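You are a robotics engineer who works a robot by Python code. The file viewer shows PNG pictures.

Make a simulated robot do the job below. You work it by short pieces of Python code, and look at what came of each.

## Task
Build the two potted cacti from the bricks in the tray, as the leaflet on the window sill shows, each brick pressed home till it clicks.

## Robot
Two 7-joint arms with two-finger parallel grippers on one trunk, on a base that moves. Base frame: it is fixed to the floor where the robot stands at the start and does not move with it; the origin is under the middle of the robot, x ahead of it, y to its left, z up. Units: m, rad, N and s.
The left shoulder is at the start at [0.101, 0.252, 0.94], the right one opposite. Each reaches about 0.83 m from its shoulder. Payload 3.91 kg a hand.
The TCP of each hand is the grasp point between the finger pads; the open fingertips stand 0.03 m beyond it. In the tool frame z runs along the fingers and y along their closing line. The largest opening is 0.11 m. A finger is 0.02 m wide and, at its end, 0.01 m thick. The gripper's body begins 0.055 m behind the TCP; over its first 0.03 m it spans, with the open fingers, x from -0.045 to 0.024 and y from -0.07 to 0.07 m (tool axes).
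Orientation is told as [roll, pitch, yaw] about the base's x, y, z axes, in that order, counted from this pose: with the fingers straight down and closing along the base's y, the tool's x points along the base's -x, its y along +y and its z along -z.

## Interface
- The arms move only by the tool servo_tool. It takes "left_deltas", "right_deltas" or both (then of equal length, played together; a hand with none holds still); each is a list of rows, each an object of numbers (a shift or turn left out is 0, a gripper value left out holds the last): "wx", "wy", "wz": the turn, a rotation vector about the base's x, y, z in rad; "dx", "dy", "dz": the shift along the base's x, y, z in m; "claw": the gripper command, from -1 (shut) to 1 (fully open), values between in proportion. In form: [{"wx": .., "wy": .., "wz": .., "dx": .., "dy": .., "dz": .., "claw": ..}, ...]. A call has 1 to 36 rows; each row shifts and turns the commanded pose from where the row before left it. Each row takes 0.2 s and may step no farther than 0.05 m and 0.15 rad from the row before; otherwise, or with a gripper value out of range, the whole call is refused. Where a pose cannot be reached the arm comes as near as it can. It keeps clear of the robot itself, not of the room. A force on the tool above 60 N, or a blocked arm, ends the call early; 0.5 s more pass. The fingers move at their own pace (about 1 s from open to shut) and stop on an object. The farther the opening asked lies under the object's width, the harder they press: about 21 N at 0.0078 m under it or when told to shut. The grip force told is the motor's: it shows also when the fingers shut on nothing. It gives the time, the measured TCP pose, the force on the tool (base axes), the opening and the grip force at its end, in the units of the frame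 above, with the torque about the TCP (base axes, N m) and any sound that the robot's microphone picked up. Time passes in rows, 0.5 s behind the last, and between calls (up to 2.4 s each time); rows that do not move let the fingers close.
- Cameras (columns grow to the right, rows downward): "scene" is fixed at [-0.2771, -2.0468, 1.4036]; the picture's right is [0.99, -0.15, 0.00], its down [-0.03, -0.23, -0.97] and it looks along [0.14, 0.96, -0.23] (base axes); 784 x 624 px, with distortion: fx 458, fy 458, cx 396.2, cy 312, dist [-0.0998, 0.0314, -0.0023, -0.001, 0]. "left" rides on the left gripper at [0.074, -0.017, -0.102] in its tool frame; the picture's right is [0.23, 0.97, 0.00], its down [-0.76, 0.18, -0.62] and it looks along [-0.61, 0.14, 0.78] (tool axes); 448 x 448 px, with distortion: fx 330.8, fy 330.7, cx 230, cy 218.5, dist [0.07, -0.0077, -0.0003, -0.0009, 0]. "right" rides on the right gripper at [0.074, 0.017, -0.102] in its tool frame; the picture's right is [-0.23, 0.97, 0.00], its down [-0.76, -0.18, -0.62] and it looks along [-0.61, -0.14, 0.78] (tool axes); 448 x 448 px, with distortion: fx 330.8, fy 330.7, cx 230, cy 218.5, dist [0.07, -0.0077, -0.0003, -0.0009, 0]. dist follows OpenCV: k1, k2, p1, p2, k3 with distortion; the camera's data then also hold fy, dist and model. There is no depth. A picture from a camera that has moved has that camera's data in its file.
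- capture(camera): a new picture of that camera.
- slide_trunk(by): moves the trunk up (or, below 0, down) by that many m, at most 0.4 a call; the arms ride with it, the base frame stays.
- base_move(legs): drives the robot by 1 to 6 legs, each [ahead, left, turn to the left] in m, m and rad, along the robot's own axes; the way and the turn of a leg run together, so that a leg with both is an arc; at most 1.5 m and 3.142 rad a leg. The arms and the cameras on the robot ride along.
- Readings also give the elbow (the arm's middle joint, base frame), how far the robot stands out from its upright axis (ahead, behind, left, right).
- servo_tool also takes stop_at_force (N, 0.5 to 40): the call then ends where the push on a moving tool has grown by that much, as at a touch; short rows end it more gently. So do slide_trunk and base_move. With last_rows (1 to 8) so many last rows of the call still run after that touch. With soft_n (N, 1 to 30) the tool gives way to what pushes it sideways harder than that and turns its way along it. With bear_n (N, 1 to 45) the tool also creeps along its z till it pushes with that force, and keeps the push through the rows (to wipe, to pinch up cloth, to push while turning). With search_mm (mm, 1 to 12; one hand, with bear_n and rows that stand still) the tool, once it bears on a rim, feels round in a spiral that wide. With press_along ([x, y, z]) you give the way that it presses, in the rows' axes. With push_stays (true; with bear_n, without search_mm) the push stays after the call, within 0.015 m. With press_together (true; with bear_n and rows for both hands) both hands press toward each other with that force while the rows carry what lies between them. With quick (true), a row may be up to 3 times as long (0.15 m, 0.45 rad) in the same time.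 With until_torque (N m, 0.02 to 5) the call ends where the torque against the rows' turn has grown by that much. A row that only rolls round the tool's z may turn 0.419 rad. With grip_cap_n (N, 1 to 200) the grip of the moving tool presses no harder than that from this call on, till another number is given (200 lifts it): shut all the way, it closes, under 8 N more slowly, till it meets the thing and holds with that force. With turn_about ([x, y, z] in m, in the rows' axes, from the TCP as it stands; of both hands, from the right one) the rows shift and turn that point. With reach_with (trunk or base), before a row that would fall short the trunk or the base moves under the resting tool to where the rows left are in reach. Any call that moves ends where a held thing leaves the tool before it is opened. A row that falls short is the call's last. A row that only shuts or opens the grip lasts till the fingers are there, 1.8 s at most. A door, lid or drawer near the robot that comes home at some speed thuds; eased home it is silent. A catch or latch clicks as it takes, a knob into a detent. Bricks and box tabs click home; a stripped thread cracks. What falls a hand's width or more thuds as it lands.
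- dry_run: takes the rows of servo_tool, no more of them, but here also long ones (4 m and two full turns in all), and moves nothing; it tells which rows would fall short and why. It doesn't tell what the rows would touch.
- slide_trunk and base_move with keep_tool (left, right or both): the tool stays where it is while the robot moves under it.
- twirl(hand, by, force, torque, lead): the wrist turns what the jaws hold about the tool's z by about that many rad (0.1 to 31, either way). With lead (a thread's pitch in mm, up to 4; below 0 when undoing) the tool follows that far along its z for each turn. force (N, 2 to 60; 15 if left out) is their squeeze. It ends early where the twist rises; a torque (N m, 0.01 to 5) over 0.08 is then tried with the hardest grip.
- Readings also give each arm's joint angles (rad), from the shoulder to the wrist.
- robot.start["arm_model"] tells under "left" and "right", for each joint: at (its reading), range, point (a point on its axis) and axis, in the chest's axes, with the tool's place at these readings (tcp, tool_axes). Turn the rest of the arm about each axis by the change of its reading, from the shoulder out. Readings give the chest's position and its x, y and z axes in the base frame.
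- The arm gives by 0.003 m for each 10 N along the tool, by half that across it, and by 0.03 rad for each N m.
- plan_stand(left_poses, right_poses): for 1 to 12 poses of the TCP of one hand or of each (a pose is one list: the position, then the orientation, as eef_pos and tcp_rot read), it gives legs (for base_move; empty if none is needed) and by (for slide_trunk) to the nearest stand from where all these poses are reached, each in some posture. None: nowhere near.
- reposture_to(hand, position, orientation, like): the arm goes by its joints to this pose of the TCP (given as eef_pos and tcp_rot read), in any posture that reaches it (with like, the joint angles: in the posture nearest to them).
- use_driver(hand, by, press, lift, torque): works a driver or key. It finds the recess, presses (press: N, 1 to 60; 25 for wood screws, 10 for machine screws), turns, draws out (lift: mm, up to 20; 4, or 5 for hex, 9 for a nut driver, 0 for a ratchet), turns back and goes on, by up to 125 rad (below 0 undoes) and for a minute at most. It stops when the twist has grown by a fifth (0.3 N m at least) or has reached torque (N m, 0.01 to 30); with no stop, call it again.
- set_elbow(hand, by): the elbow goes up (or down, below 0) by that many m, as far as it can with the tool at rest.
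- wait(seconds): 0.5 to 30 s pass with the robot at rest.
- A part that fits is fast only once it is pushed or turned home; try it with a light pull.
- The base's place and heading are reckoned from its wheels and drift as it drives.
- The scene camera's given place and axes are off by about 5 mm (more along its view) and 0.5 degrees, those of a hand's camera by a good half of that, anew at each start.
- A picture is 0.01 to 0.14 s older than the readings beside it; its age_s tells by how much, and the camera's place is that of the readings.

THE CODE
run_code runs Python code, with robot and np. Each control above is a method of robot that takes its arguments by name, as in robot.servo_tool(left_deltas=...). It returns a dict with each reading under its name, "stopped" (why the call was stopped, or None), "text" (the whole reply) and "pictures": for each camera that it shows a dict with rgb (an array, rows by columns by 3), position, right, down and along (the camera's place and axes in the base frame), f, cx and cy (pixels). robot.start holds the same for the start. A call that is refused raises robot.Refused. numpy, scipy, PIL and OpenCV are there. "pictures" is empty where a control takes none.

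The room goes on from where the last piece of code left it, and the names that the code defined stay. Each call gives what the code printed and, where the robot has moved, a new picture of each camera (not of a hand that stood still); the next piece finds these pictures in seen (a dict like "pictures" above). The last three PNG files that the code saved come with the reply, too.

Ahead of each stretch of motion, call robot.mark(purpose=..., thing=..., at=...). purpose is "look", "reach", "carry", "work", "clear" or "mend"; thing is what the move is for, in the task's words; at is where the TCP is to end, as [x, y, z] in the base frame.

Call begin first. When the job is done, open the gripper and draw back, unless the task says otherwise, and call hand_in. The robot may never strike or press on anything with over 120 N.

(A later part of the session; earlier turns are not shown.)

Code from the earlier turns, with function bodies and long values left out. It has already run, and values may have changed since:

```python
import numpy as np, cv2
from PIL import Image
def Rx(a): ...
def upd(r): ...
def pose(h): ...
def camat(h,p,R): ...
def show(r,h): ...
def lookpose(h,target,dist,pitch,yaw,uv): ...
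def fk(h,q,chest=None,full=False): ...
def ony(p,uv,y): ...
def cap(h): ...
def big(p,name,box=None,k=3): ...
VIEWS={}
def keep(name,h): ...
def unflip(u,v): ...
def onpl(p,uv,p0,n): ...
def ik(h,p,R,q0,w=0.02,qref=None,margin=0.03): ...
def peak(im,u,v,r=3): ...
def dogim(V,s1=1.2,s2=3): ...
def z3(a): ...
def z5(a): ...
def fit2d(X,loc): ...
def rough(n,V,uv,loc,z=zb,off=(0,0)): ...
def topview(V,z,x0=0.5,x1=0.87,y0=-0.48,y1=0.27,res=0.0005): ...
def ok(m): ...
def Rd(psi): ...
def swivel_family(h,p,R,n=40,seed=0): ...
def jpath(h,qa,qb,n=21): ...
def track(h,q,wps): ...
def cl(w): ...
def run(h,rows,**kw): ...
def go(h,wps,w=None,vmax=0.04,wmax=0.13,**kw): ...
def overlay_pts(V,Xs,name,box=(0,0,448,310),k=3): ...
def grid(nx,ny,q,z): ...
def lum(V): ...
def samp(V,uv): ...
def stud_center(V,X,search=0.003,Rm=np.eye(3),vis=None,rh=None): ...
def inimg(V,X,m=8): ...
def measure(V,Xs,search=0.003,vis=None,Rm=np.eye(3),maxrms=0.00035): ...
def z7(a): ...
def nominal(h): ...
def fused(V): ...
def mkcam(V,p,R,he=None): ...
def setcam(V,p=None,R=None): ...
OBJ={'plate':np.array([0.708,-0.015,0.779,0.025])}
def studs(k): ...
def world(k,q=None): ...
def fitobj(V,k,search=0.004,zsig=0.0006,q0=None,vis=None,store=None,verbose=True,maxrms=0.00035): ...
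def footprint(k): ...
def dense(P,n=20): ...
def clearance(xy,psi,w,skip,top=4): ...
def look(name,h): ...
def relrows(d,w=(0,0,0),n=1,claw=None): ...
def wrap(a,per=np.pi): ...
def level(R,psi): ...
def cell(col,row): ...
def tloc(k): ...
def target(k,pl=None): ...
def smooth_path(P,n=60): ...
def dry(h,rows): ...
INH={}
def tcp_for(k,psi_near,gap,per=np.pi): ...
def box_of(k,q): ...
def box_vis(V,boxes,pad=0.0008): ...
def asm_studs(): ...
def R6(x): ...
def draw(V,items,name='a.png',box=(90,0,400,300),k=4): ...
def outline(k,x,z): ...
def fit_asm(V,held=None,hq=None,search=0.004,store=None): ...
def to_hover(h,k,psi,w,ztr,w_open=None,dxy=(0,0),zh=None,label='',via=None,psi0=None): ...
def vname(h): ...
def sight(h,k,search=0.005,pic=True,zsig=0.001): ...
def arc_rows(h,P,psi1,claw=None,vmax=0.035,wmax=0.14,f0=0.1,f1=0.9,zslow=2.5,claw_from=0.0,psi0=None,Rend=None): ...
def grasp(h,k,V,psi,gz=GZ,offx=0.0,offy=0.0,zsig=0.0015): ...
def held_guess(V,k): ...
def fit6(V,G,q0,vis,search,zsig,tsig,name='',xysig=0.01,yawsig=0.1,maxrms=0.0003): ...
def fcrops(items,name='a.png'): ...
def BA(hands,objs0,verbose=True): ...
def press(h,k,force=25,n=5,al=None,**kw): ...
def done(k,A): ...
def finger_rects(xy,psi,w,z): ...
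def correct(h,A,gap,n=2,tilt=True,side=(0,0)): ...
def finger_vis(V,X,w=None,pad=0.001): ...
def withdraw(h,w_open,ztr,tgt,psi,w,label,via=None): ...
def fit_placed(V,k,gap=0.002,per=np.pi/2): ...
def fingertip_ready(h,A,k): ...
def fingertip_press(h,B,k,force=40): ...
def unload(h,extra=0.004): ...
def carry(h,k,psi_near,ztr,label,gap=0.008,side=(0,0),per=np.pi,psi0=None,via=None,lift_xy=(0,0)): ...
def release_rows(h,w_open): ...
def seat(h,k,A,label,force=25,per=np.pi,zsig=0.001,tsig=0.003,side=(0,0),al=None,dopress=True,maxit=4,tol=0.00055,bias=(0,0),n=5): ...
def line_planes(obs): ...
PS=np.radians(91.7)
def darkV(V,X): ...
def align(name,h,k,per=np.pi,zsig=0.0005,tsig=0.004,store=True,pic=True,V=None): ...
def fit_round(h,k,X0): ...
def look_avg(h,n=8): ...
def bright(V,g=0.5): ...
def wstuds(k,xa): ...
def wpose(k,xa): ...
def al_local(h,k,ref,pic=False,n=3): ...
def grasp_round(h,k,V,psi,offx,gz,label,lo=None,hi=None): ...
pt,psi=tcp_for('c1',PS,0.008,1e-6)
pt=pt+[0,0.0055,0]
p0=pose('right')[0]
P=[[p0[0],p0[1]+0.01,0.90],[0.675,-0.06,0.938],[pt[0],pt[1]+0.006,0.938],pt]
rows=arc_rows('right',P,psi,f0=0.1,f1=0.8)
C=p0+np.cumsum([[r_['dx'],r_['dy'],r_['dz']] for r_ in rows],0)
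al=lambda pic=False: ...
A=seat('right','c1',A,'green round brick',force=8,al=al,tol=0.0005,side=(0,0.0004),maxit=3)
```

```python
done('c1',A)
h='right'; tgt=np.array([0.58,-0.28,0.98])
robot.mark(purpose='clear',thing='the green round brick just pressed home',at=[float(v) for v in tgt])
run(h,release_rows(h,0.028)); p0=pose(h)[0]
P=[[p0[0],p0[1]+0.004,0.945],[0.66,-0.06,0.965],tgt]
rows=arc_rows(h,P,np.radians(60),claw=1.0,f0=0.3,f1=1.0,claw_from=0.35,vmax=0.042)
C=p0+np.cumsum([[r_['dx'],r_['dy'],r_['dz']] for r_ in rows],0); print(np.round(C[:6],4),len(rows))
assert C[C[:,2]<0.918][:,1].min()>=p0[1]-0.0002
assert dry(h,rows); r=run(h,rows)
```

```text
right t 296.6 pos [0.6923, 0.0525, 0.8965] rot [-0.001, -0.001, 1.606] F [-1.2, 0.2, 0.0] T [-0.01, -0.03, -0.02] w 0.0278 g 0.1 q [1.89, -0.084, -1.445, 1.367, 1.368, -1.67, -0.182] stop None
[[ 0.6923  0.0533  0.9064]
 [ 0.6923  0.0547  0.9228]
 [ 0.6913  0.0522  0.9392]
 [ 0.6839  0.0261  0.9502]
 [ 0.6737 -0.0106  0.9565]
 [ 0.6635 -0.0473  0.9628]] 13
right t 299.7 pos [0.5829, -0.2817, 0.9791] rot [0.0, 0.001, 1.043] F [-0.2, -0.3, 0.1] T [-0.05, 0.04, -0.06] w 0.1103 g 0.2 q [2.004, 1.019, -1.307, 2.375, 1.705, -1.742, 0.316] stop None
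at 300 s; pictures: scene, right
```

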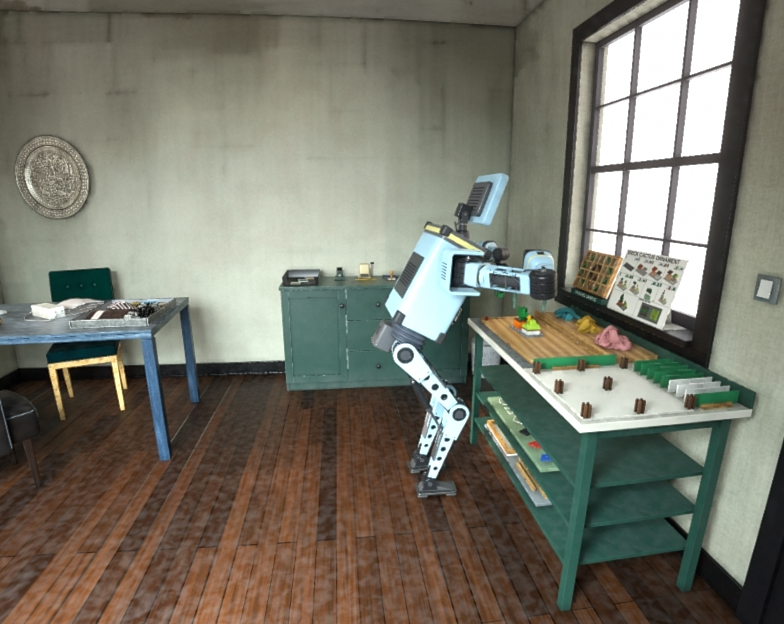

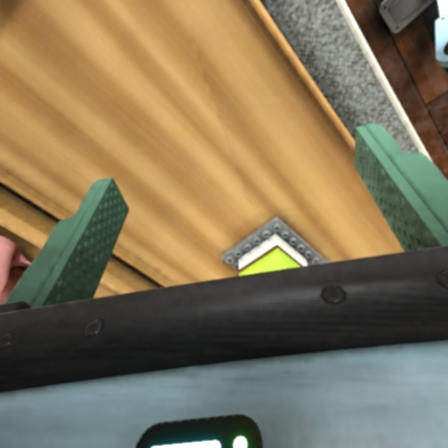

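```python
pt,psi=tcp_for('g1',np.radians(-88),0.008,np.pi/2); p0=pose('left')[0]; print(p0,pt,np.degrees(psi))
rows=arc_rows('left',[[pt[0]-0.002,pt[1]+0.01,pt[2]+0.011],pt],psi,f0=0.05,f1=0.8)
assert dry('left',rows)
robot.mark(purpose='carry',thing='green 2x2 brick onto the top of the stem',at=[float(v) for v in tcp_for('g1',psi,0,np.pi/2)[0]])
r=run('left',rows)
A=align(vname('left'),'left','g1',per=np.pi/2,zsig=0.0005,store=False)
```

```text
[0.6543 0.2351 0.9339] [0.7008 0.0219 0.9266] -88.07368469512541
left t 301.7 pos [0.7009, 0.0205, 0.9261] rot [-0.002, -0.002, -1.542] F [0.3, -0.6, 0.4] T [0.02, 0.0, -0.01] w 0.0307 g 21.3 q [2.149, 0.436, -1.682, 1.801, 1.63, -1.478, -0.182] stop None
g1 n 4 xyz [0.7008 0.023  0.9083] yaw 1.3 tilt [-0.19  0.  ] rms 0.22 max 0.31 d mm [ 0.  -0.1 -0.2]
asm n 21 xyz [ 0.7016 -0.023   0.7788] yaw 1.5 tilt [-0.01  0.01] rms 0.27 max 0.67 d mm [-0.3  1.2 -0.4]
OFFSET mm [ 0.37 -2.11  7.86] yaw deg -0.2 tilt deg [-0.18 -0.  ]
in tool [ 1.85 -0.08 17.97] tool tilt [-0.1  -0.09]
at 302 s; pictures: scene, left, a.png
```

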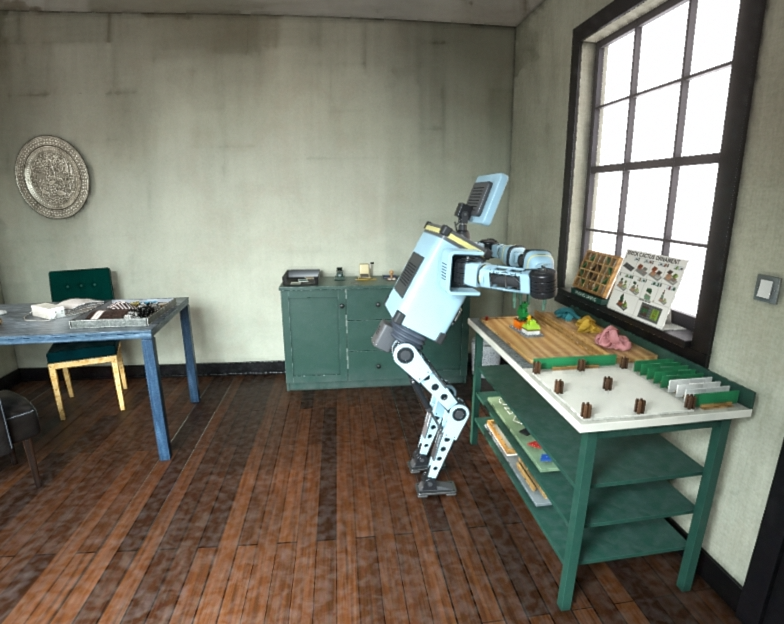

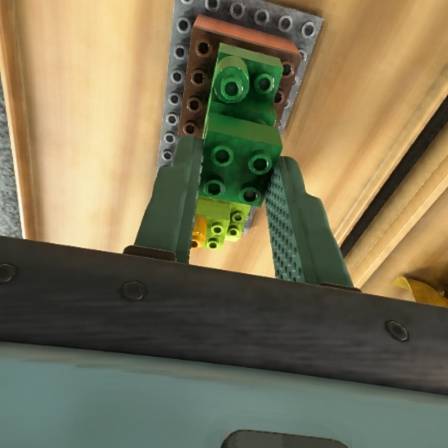

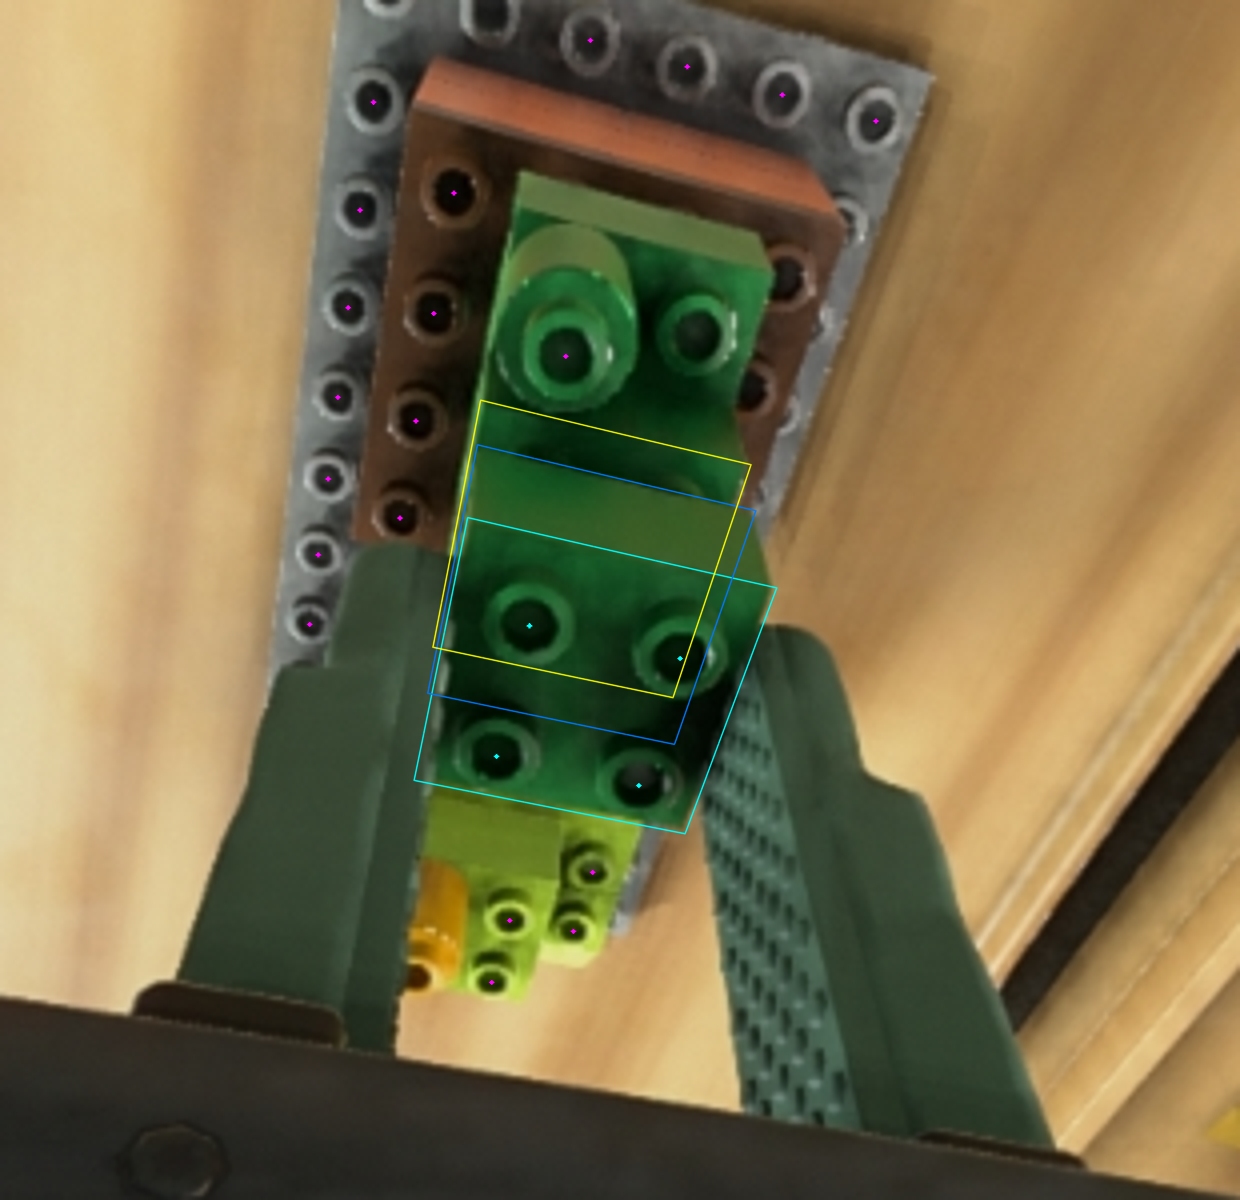

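```python
A=seat('left','g1',A,'green 2x2 brick',force=18,per=np.pi/2,zsig=0.0005,tol=0.0005,maxit=3)
print(A.get('click'))
```

```text
step mm [-0.44  2.08 -3.76]
left t 302.8 pos [0.7, 0.0231, 0.9217] rot [0.0, -0.002, -1.542] F [1.6, 0.8, 2.0] T [0.0, -0.04, 0.03] w 0.0307 g 21.1 q [2.142, 0.443, -1.686, 1.812, 1.62, -1.471, -0.178] stop None
g1 n 4 xyz [0.7    0.0248 0.9045] yaw 1.32 tilt [-0.11 -0.01] rms 0.22 max 0.31 d mm [ 0. -0. -0.]
asm n 19 xyz [ 0.7013 -0.0231  0.7796] yaw 1.45 tilt [0.02 0.02] rms 0.25 max 0.44 d mm [-0.7  1.   0.4]
OFFSET mm [-0.11 -0.01  3.3 ] yaw deg -0.13 tilt deg [-0.13 -0.03]
in tool [ 1.93 -0.09 17.83] tool tilt [ 0.01 -0.06]
left t 304.0 pos [0.6991, 0.0226, 0.9195] rot [0.004, -0.002, -1.544] F [-1.3, 3.6, 17.9] T [0.13, 0.13, 0.04] w 0.0307 g 21.7 q [2.133, 0.442, -1.688, 1.808, 1.609, -1.47, -0.178] stop None
  >> heard: click
g1 n 4 xyz [0.7003 0.0241 0.9018] yaw 1.3 tilt [-0.11 -0.01] rms 0.23 max 0.34 d mm [ 0.1 -0.1 -0.2]
asm n 19 xyz [ 0.7016 -0.024   0.7804] yaw 1.4 tilt [-0.07  0.02] rms 0.21 max 0.35 d mm [-0.3  0.2  1.2]
OFFSET mm [-0.14 -0.11 -0.16] yaw deg -0.09 tilt deg [-0.04 -0.03]
in tool [ 1.81 -0.05 18.  ] tool tilt [ 0.22 -0.12]
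True
at 304 s; pictures: scene, left, a.png
```

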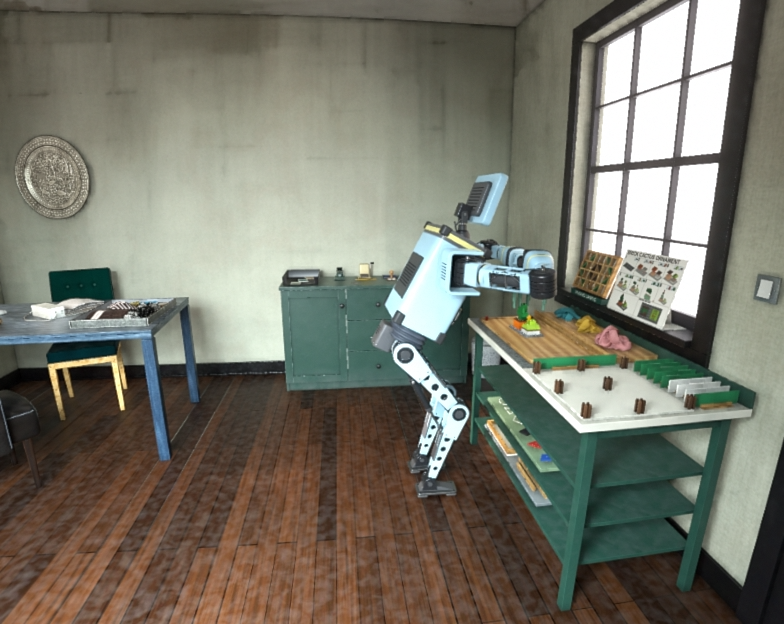

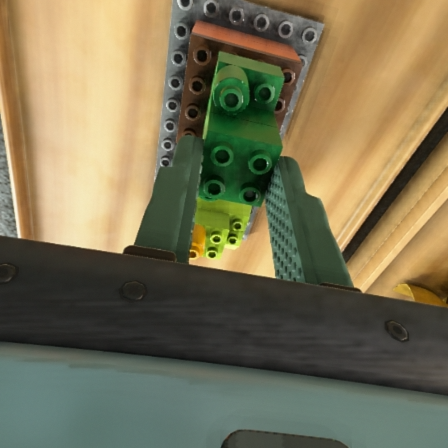

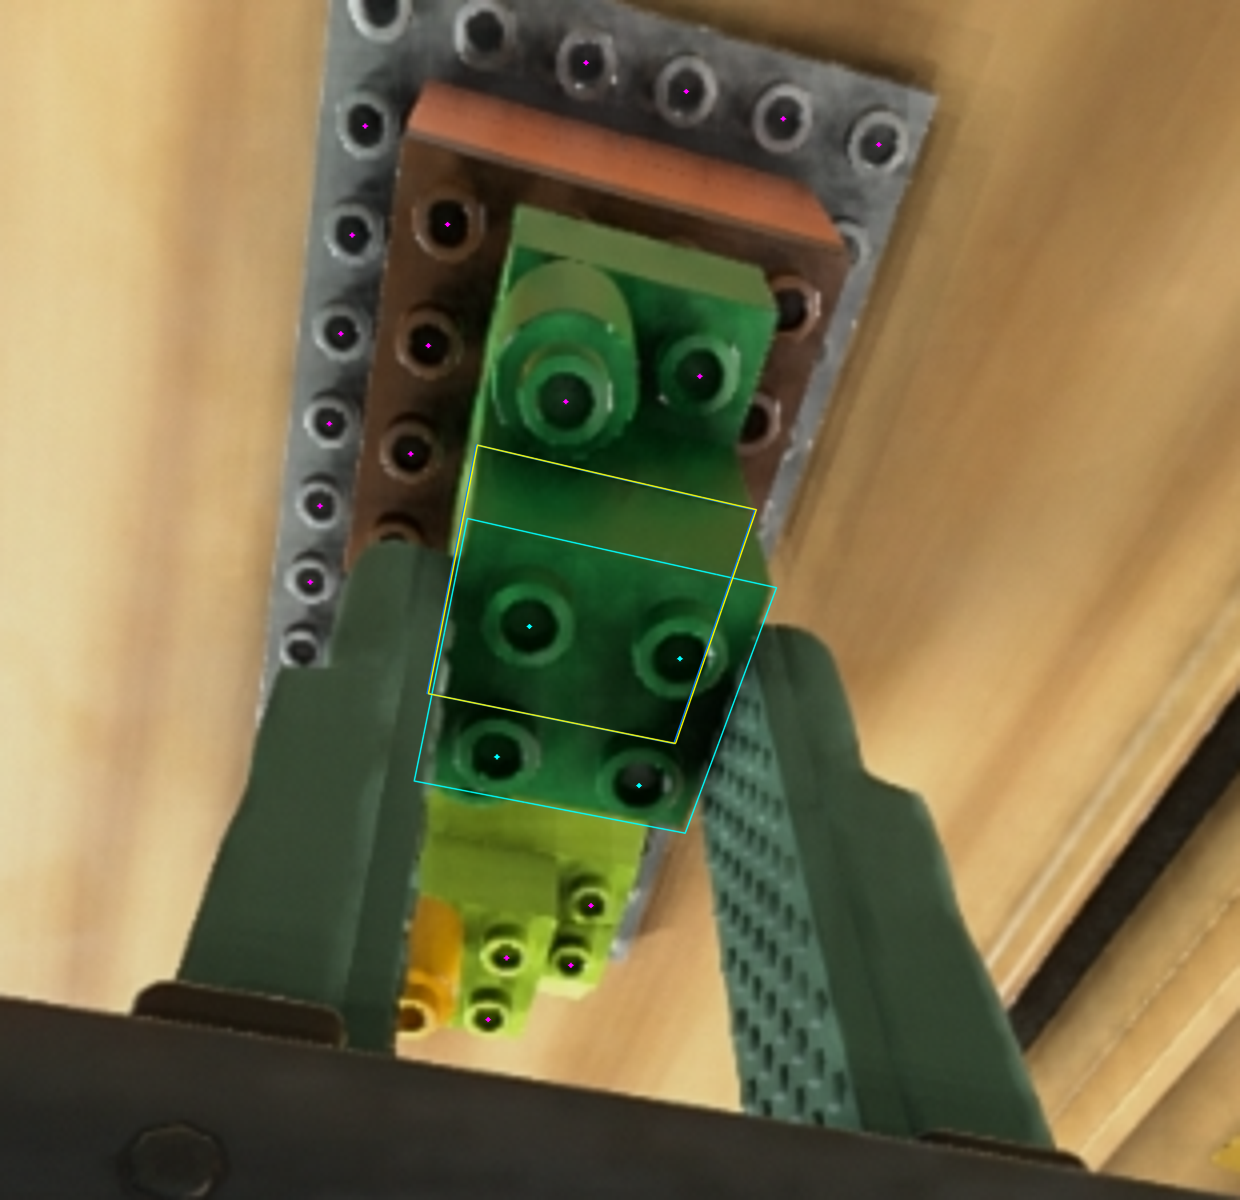

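```python
done('g1',A)
PSL=np.radians(-90.0)
print(clearance(OBJ['red'][:2]+[0,-0.003],PSL,0.026,'red'))
r=to_hover('left','red',PSL,0.026,0.948,w_open=0.040,dxy=(0,-0.003),label='red round brick',via=[[0.668,0.085,0.945]])
VL=look(vname('left'),'left'); p,R=VL['tcp']
q=fitobj(darkV(VL,OBJ['red'][:3]),'red',0.004,zsig=0.0001); OBJ['red']=q; print(np.round(R.T@(q[:3]-p)*1e3,2))
draw(VL,[('pts',world('red'),(0,255,255)),('ln',outline('red',q,'top'),(0,255,255)),('ln',outline('red',q,'bot'),(0,120,255))]+[('ln',F,(255,0,255)) for F in finger_rects(q[:2]+[0,-0.003],PSL,0.026,0.778)],box=(60,0,410,290),k=3)
```

```text
[(2.8, 'rim', -1), (4.9, 'rim', 1), (140.3, 'plate', 1), (156.1, 'plate', -1)]
left t 304.9 pos [0.7006, 0.0241, 0.9178] rot [0.004, -0.002, -1.546] F [0.4, 0.1, 0.2] T [-0.01, 0.0, 0.01] w 0.0395 g 0.1 q [2.131, 0.445, -1.688, 1.813, 1.606, -1.468, -0.178] stop None
rows 13
left t 307.9 pos [0.5831, 0.2135, 0.8295] rot [-0.002, 0.004, -1.563] F [-0.3, -0.2, -0.1] T [0.03, 0.0, 0.04] w 0.0255 g 0.0 q [1.983, 1.117, -1.852, 2.347, 1.288, -1.351, -0.29] stop None
red n 1 xyz [0.5825 0.2174 0.792 ] yaw -0.0 rms 0.0 max 0.0 moved mm [-0.7 -0.3  0. ]
[ 4.43  0.26 37.29]
at 308 s; pictures: scene, left, a.png
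```

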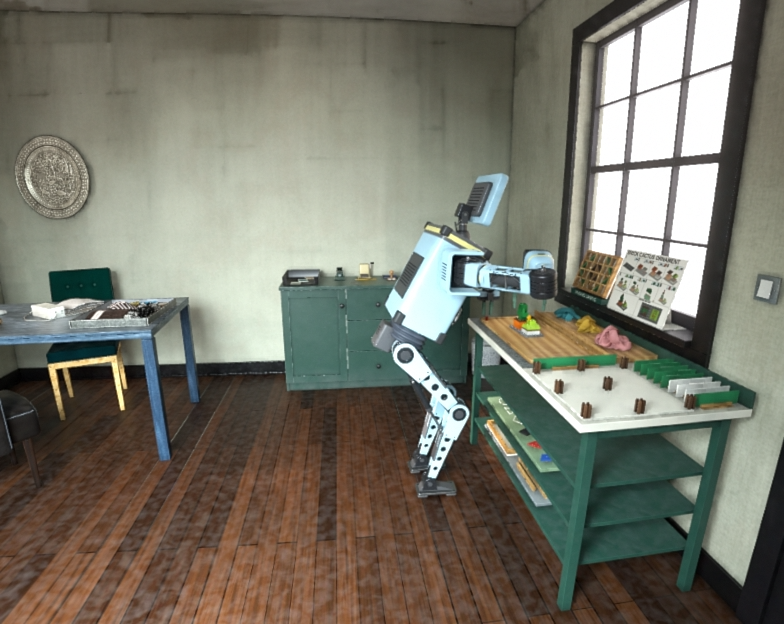

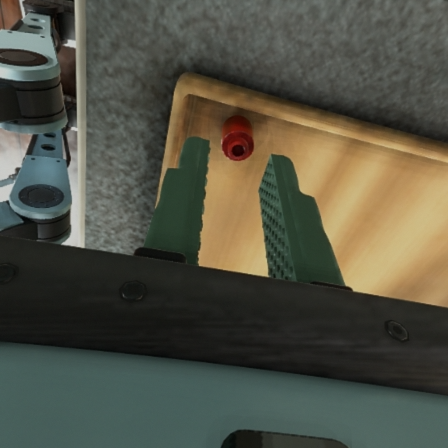

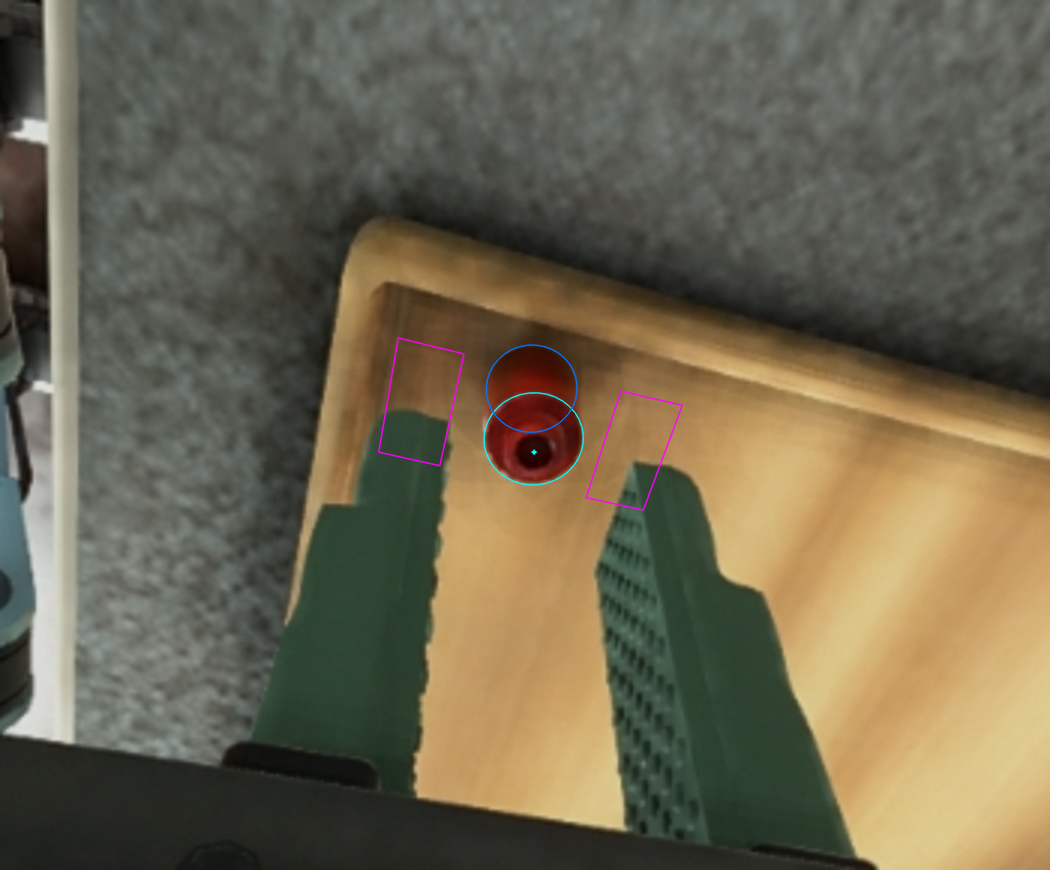

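```python
V=grasp_round('left','red',VL,PSL,0.002,0.016,'red round brick',-0.002,0.006)
```

```text
step [  0.2   2.6 -21.3] [-0.29 -0.03 -0.48]
left t 309.2 pos [0.5848, 0.2151, 0.8079] rot [-0.003, -0.004, -1.571] F [-0.6, 0.8, -0.2] T [-0.01, 0.01, 0.01] w 0.0255 g 0.0 q [1.934, 1.114, -1.869, 2.314, 1.239, -1.306, -0.312] stop None
red n 1 xyz [0.5835 0.2172 0.7919] yaw 0.0 rms 0.0 max 0.0 moved mm [ 1.  -0.1  0. ]
before closing [ 2.11 -0.69 16.58]
left t 309.8 pos [0.5848, 0.215, 0.8079] rot [-0.003, -0.006, -1.571] F [-0.2, -0.5, 0.8] T [-0.02, -0.02, 0.02] w 0.0145 g 21.0 q [1.934, 1.114, -1.869, 2.314, 1.239, -1.306, -0.312] stop None
red n 1 xyz [0.5841 0.2172 0.7919] yaw 0.0 rms 0.0 max 0.0 moved mm [-0.6  0.2  0. ]
in hand [ 2.09 -0.09 16.53]
at 310 s; pictures: scene, left, b.png
```

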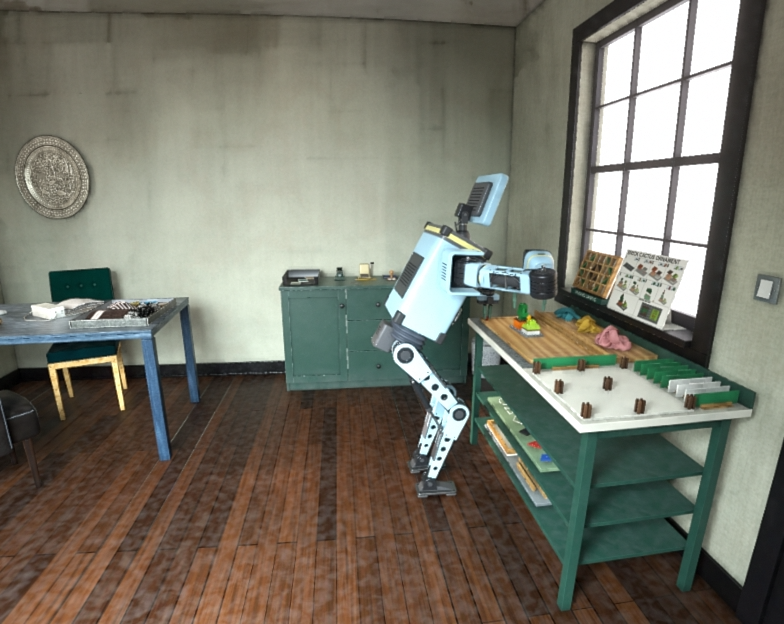

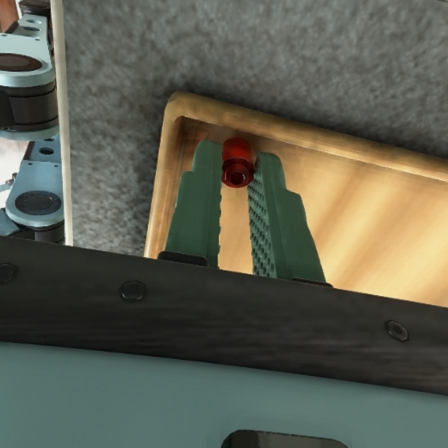

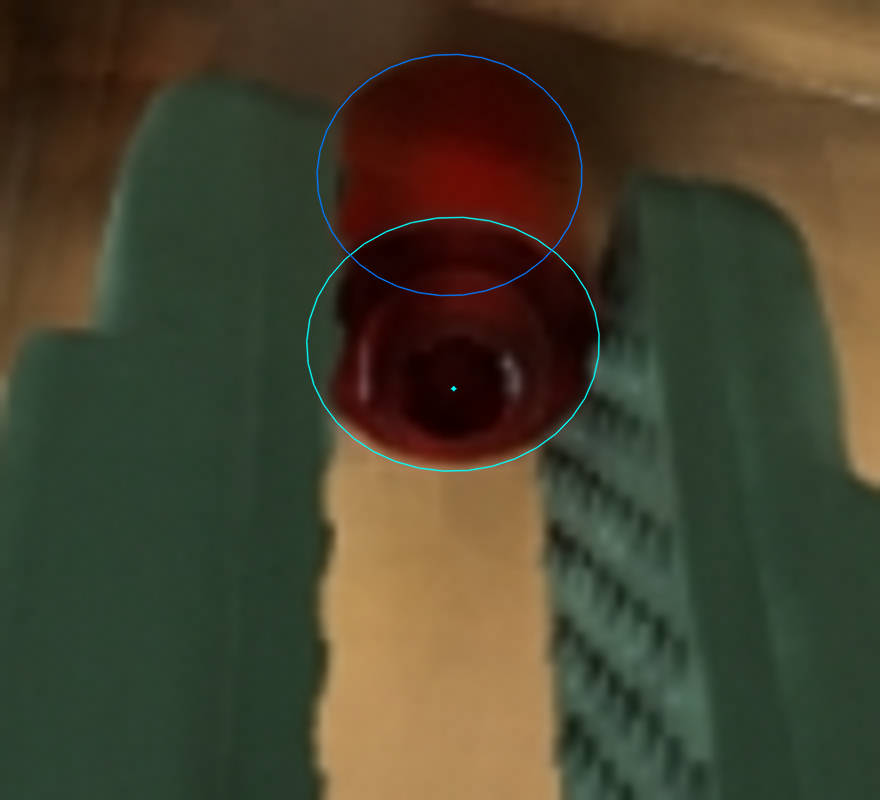

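```python
import os
print(os.getcwd(), sorted(os.listdir('.')))
print([(k,np.round(v['tcp'][0],2).tolist()) for k,v in list(VIEWS.items())[:14]])
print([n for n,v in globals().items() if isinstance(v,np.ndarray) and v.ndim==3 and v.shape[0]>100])
```

```text
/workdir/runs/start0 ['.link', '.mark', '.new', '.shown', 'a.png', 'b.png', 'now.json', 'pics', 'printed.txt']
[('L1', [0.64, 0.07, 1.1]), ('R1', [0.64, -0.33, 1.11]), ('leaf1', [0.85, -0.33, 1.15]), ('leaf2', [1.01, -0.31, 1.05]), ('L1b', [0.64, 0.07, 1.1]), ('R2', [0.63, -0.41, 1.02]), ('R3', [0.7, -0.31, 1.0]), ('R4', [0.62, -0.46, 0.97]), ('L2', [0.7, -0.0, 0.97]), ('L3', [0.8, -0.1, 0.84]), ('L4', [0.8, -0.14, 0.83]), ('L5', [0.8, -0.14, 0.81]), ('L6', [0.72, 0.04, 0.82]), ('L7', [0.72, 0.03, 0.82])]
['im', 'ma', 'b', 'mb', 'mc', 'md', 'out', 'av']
at 310 s; pictures: none, as the robot has not moved
```

```python
for n_,f_ in (('leaf1','a.png'),('leaf2','b.png')):
    Image.fromarray(VIEWS[n_]['rgb'].astype(np.uint8)).resize((1344,1344),Image.LANCZOS).save(f_)
```

```text
at 310 s; pictures: a.png, b.png
```

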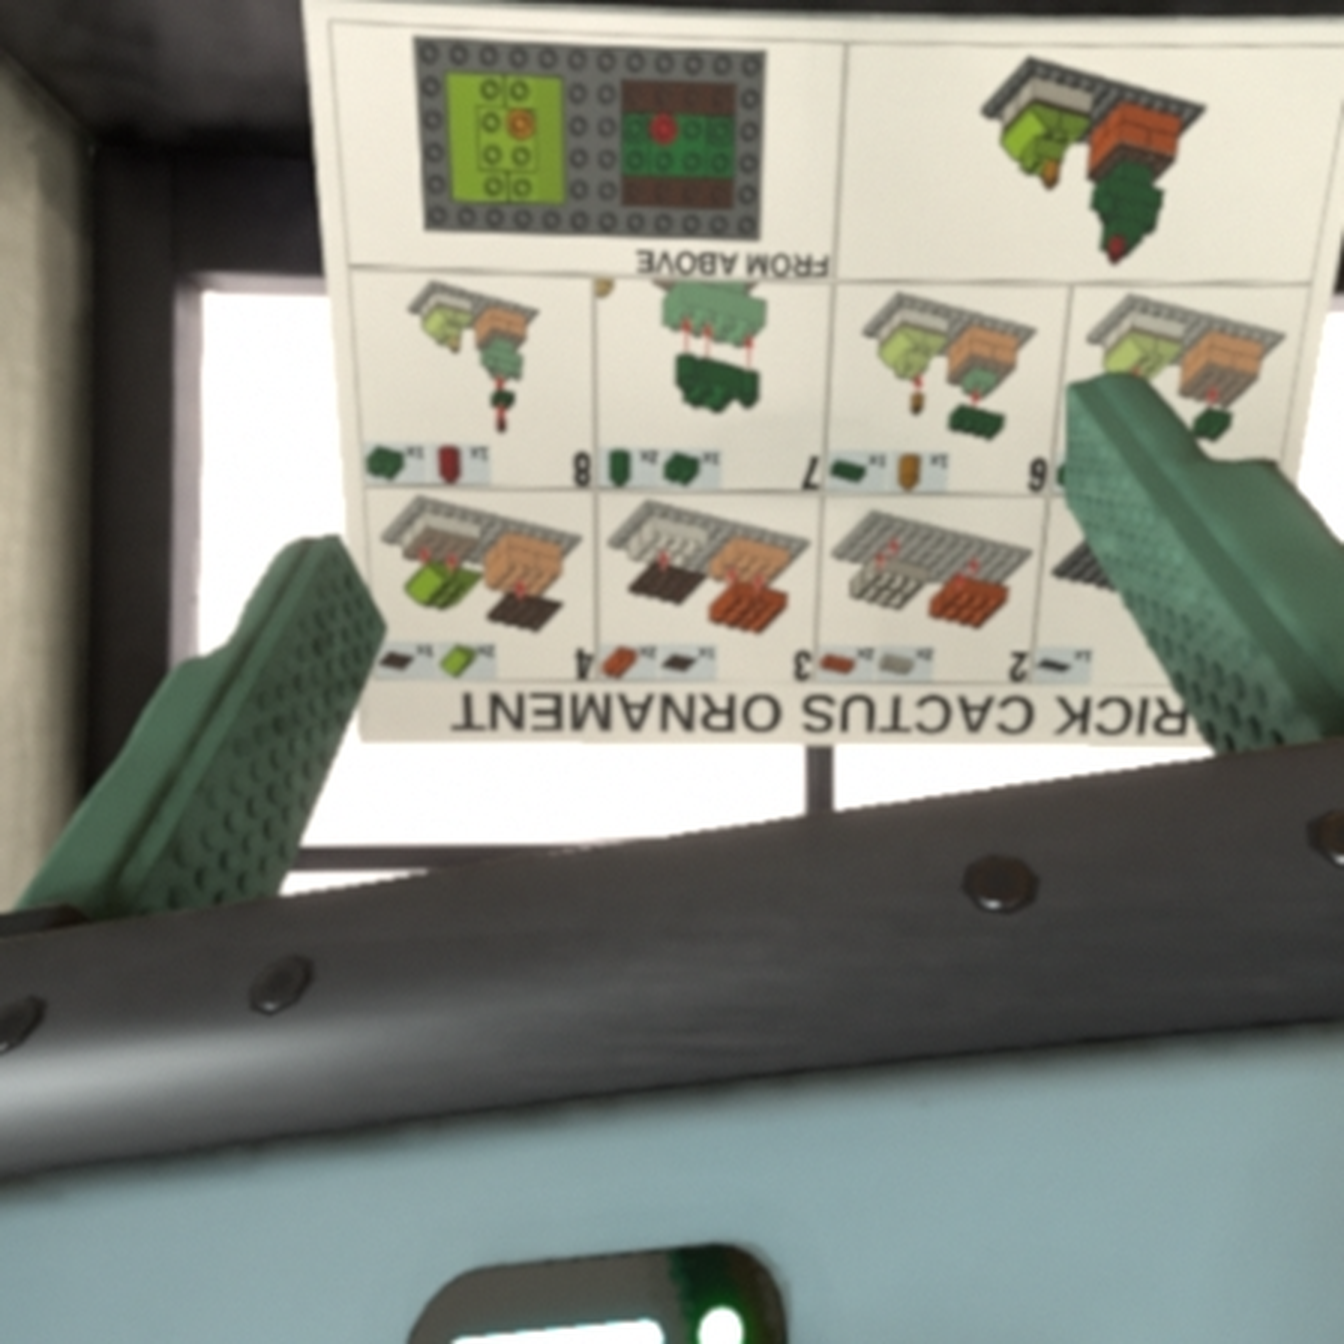

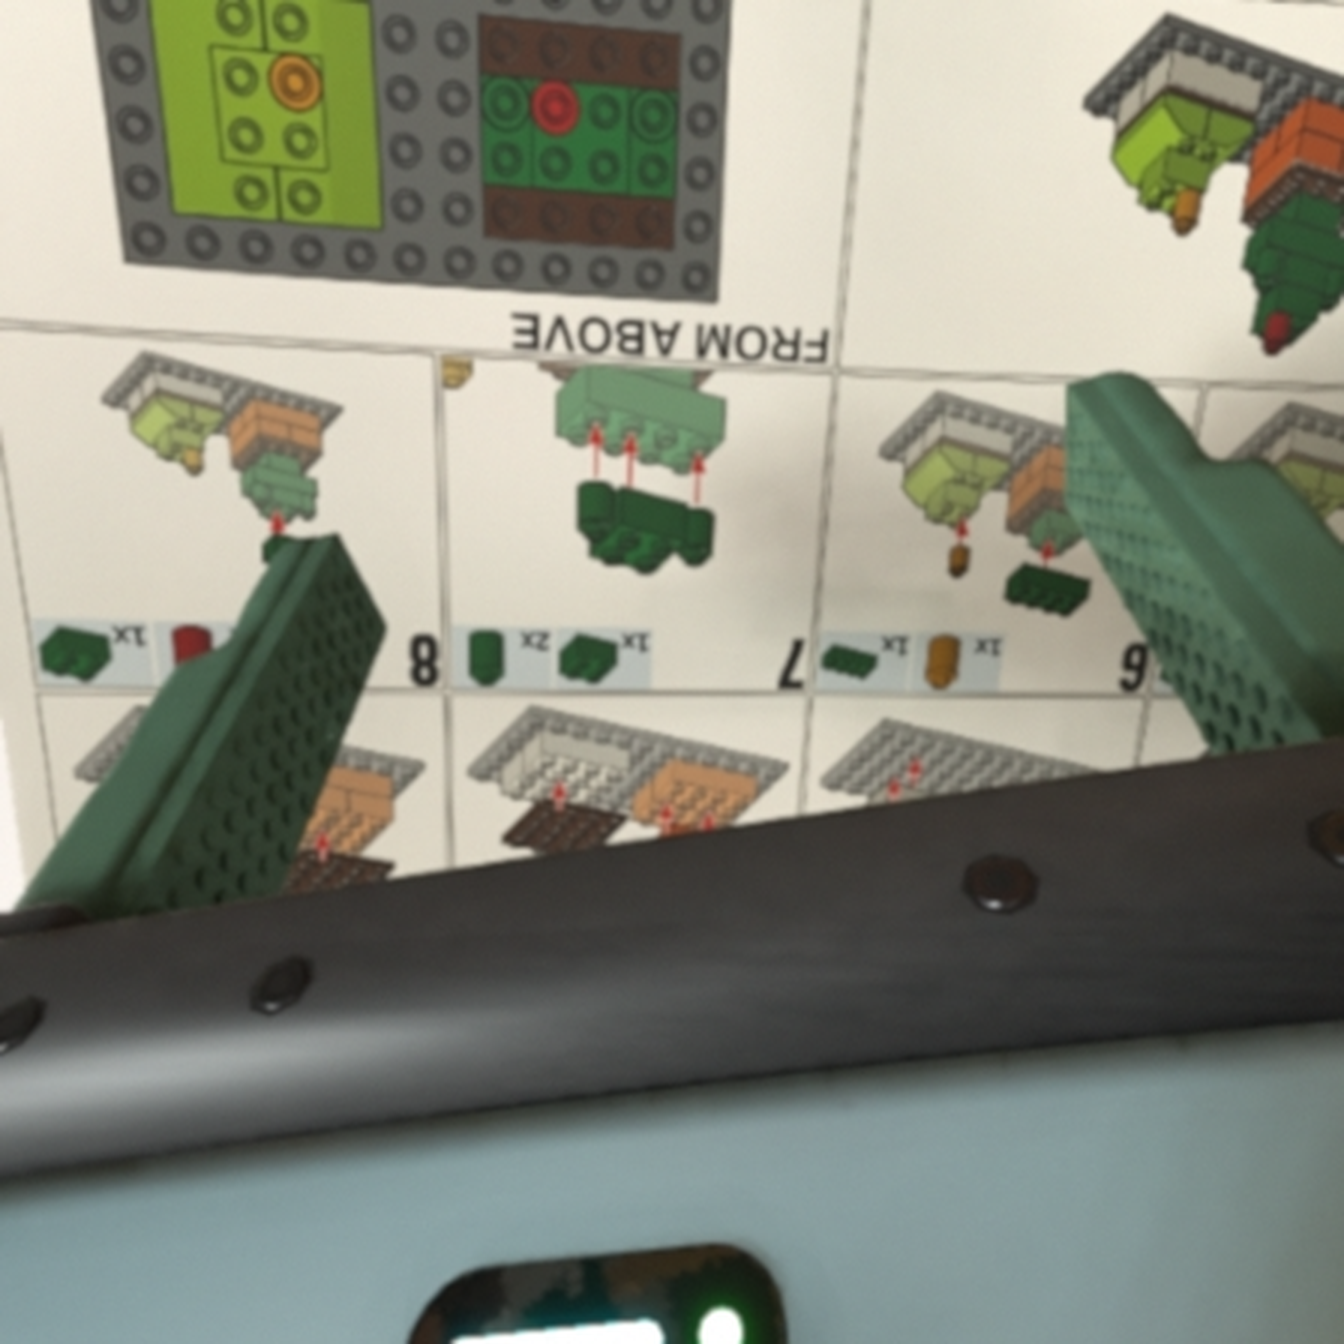

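```python
pt,psi=tcp_for('red',np.radians(-88.5),0.008,1e-6); p0=pose('left')[0]
P=[[p0[0]+0.002,p0[1]-0.003,0.86],[0.66,0.085,0.955],[pt[0],pt[1]+0.004,0.959],pt]
rows=arc_rows('left',P,psi,f0=0.2,f1=0.8)
C=p0+np.cumsum([[r_['dx'],r_['dy'],r_['dz']] for r_ in rows],0); B=C+Rd(psi)@INH['red'][0]-[0,0,0.0232]
print(np.round(B[-8:],4),len(rows))
assert B[B[:,1]<0.075][:,2].min()>0.904 and dry('left',rows)
robot.mark(purpose='carry',thing='red round brick onto the top of the tall cactus',at=[float(v) for v in tcp_for('red',psi,0,1e-6)[0]])
r=run('left',rows)
al=lambda pic=False: al_local('left','red','g1',pic)
A=al(True)
```

```text
[[0.6311 0.137  0.8779]
 [0.6402 0.1213 0.8897]
 [0.6492 0.1055 0.9015]
 [0.6594 0.0872 0.9124]
 [0.6737 0.0586 0.917 ]
 [0.6887 0.0276 0.9181]
 [0.6926 0.0171 0.9096]
 [0.6926 0.0158 0.9048]] 16
left t 313.4 pos [0.6904, 0.0157, 0.9453] rot [0.003, -0.003, -1.543] F [0.1, 0.6, 0.2] T [0.02, 0.01, 0.0] w 0.0145 g 20.8 q [2.182, 0.433, -1.655, 1.836, 1.658, -1.506, -0.143] stop None
red n 1 xyz [0.6907 0.0178 0.9282] yaw -88.36 tilt [ 0.19 -0.34] rms 0.0 max 0.0 d mm [ 0.1  0.1 -0. ]
asm n 21 xyz [ 0.7014 -0.023   0.7791] yaw 1.36 tilt [-0.09  0.  ] rms 0.19 max 0.45 d mm [-0.2  0.9 -0.1]
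OFFSET mm [-1.55  0.89  8.36] yaw deg 0.0 tilt deg [ 0.28 -0.34]
in tool [ 2.15 -0.02 16.53] tool tilt [ 0.22 -0.11]
local [[-0.11, -0.02], [-0.13, 0.12]] => OFFSET [-1.45  0.81  8.36]
at 313 s; pictures: scene, left, a.png
```

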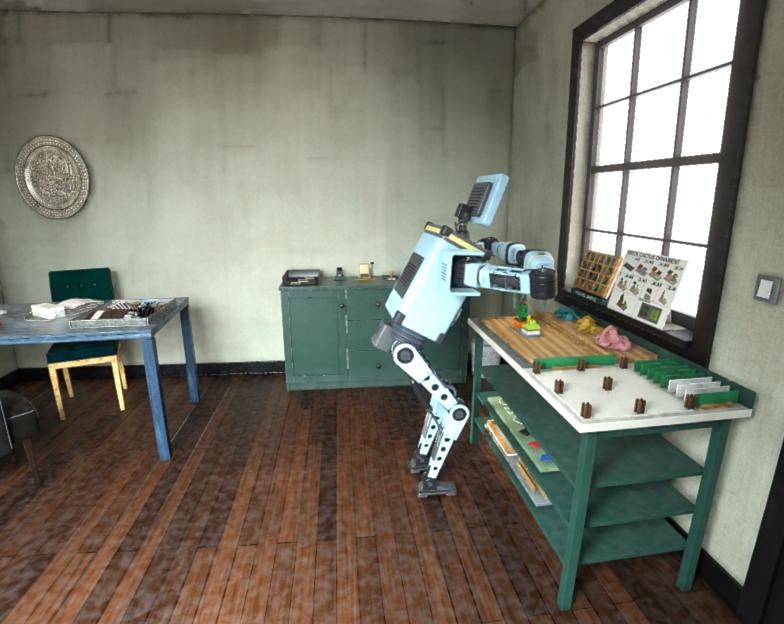

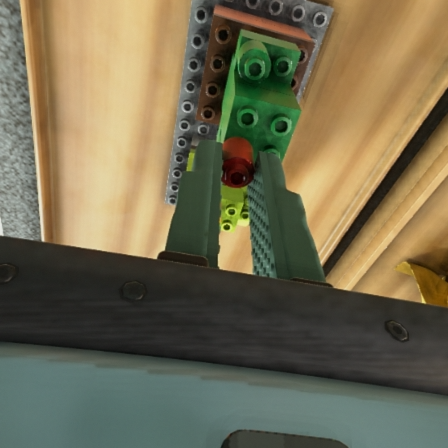

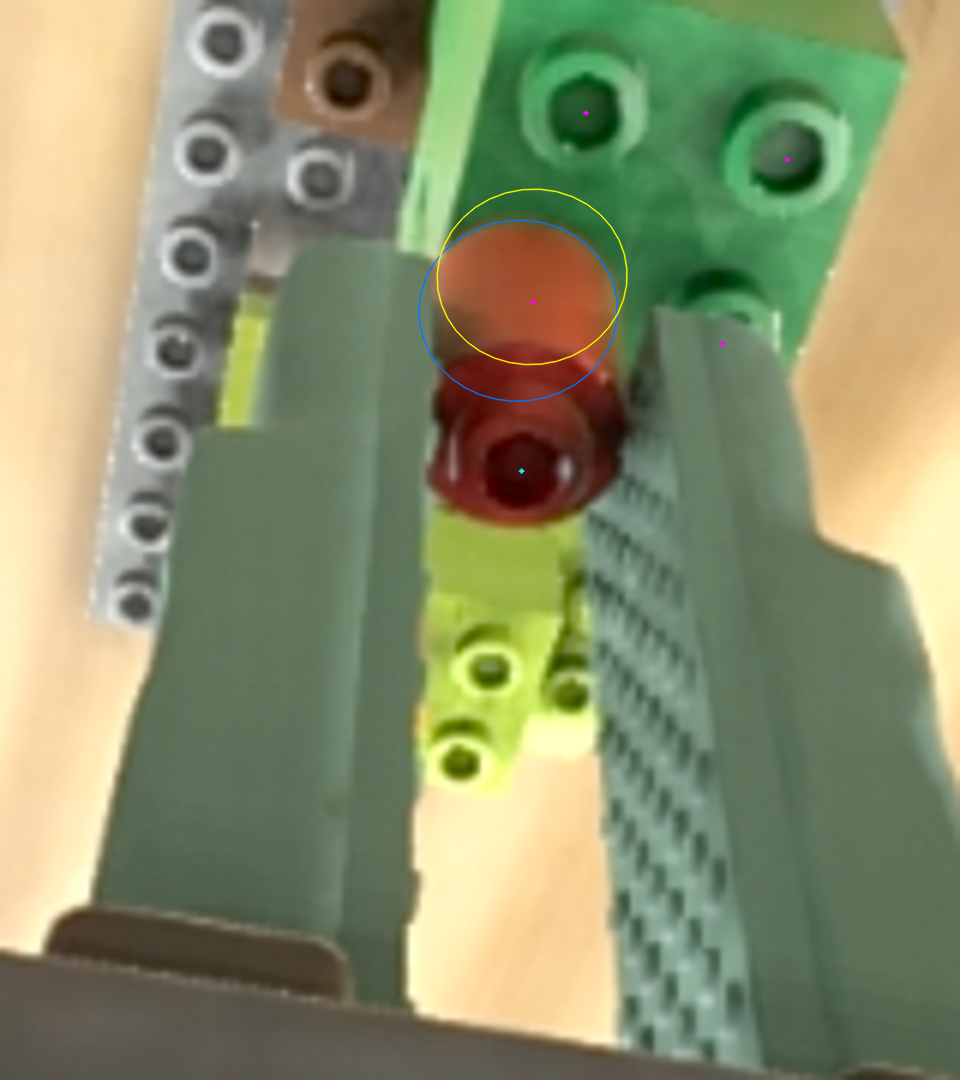

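```python
A=seat('left','red',A,'red round brick',force=8,al=al,tol=0.0005,maxit=3)
print(A.get('click'))
```

```text
step mm [ 1.49 -0.83 -4.26]
left t 314.3 pos [0.6922, 0.014, 0.9415] rot [0.003, -0.003, -1.543] F [-0.4, -0.1, 0.3] T [0.0, 0.01, 0.05] w 0.0145 g 21.1 q [2.173, 0.426, -1.658, 1.827, 1.651, -1.501, -0.145] stop None
red n 1 xyz [0.6916 0.0164 0.9251] yaw -88.44 tilt [ 0.16 -0.32] rms 0.0 max 0.0 d mm [0.1 0.  0. ]
asm n 22 xyz [ 0.701  -0.0224  0.7803] yaw 1.33 tilt [-0.11  0.04] rms 0.2 max 0.51 d mm [-0.6  1.6  1.1]
OFFSET mm [-0.49 -1.16  4.12] yaw deg 0.0 tilt deg [ 0.27 -0.36]
in tool [ 2.13  0.04 16.53] tool tilt [ 0.2  -0.13]
local [[-0.11, 0.02], [-0.09, 0.06]] => OFFSET [-0.37 -1.2   4.12]
step mm [ 0.31  1.02 -0.32]
left t 315.0 pos [0.6926, 0.0146, 0.9397] rot [0.003, -0.004, -1.543] F [0.6, -0.6, 0.7] T [0.04, -0.01, -0.04] w 0.0145 g 21.2 q [2.171, 0.429, -1.66, 1.829, 1.649, -1.501, -0.145] stop None
red n 1 xyz [0.692  0.0167 0.9231] yaw -88.44 tilt [ 0.13 -0.35] rms 0.0 max 0.0 d mm [ 0.1  0.1 -0. ]
asm n 22 xyz [ 0.7012 -0.0231  0.7791] yaw 1.36 tilt [-0.06 -0.01] rms 0.22 max 0.42 d mm [-0.5  0.9 -0.1]
OFFSET mm [-0.02 -0.04  3.27] yaw deg 0.0 tilt deg [ 0.19 -0.35]
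in tool [ 2.14 -0.03 16.53] tool tilt [ 0.23 -0.17]
local [[-0.14, -0.04], [-0.03, 0.03]] => OFFSET [ 0.07 -0.03  3.27]
left t 316.2 pos [0.6921, 0.0153, 0.935] rot [0.0, 0.004, -1.544] F [0.4, 0.2, 7.3] T [-0.04, 0.01, 0.0] w 0.0145 g 21.3 q [2.164, 0.422, -1.663, 1.822, 1.644, -1.503, -0.147] stop None
  >> heard: click
red n 1 xyz [0.6924 0.0173 0.9192] yaw -88.45 tilt [ 0.55 -0.15] rms 0.0 max 0.0 d mm [ 0.1  0.1 -0. ]
asm n 21 xyz [ 0.7013 -0.0221  0.7785] yaw 1.39 tilt [0.04 0.04] rms 0.2 max 0.66 d mm [-0.3  1.9 -0.7]
OFFSET mm [ 0.05 -0.12 -0.15] yaw deg 0.0 tilt deg [ 0.52 -0.19]
in tool [ 2.16  0.01 16.53] tool tilt [0.04 0.26]
local [[-0.06, -0.02], [-0.11, 0.0]] => OFFSET [ 0.14 -0.11 -0.15]
True
at 316 s; pictures: scene, left, a.png
```

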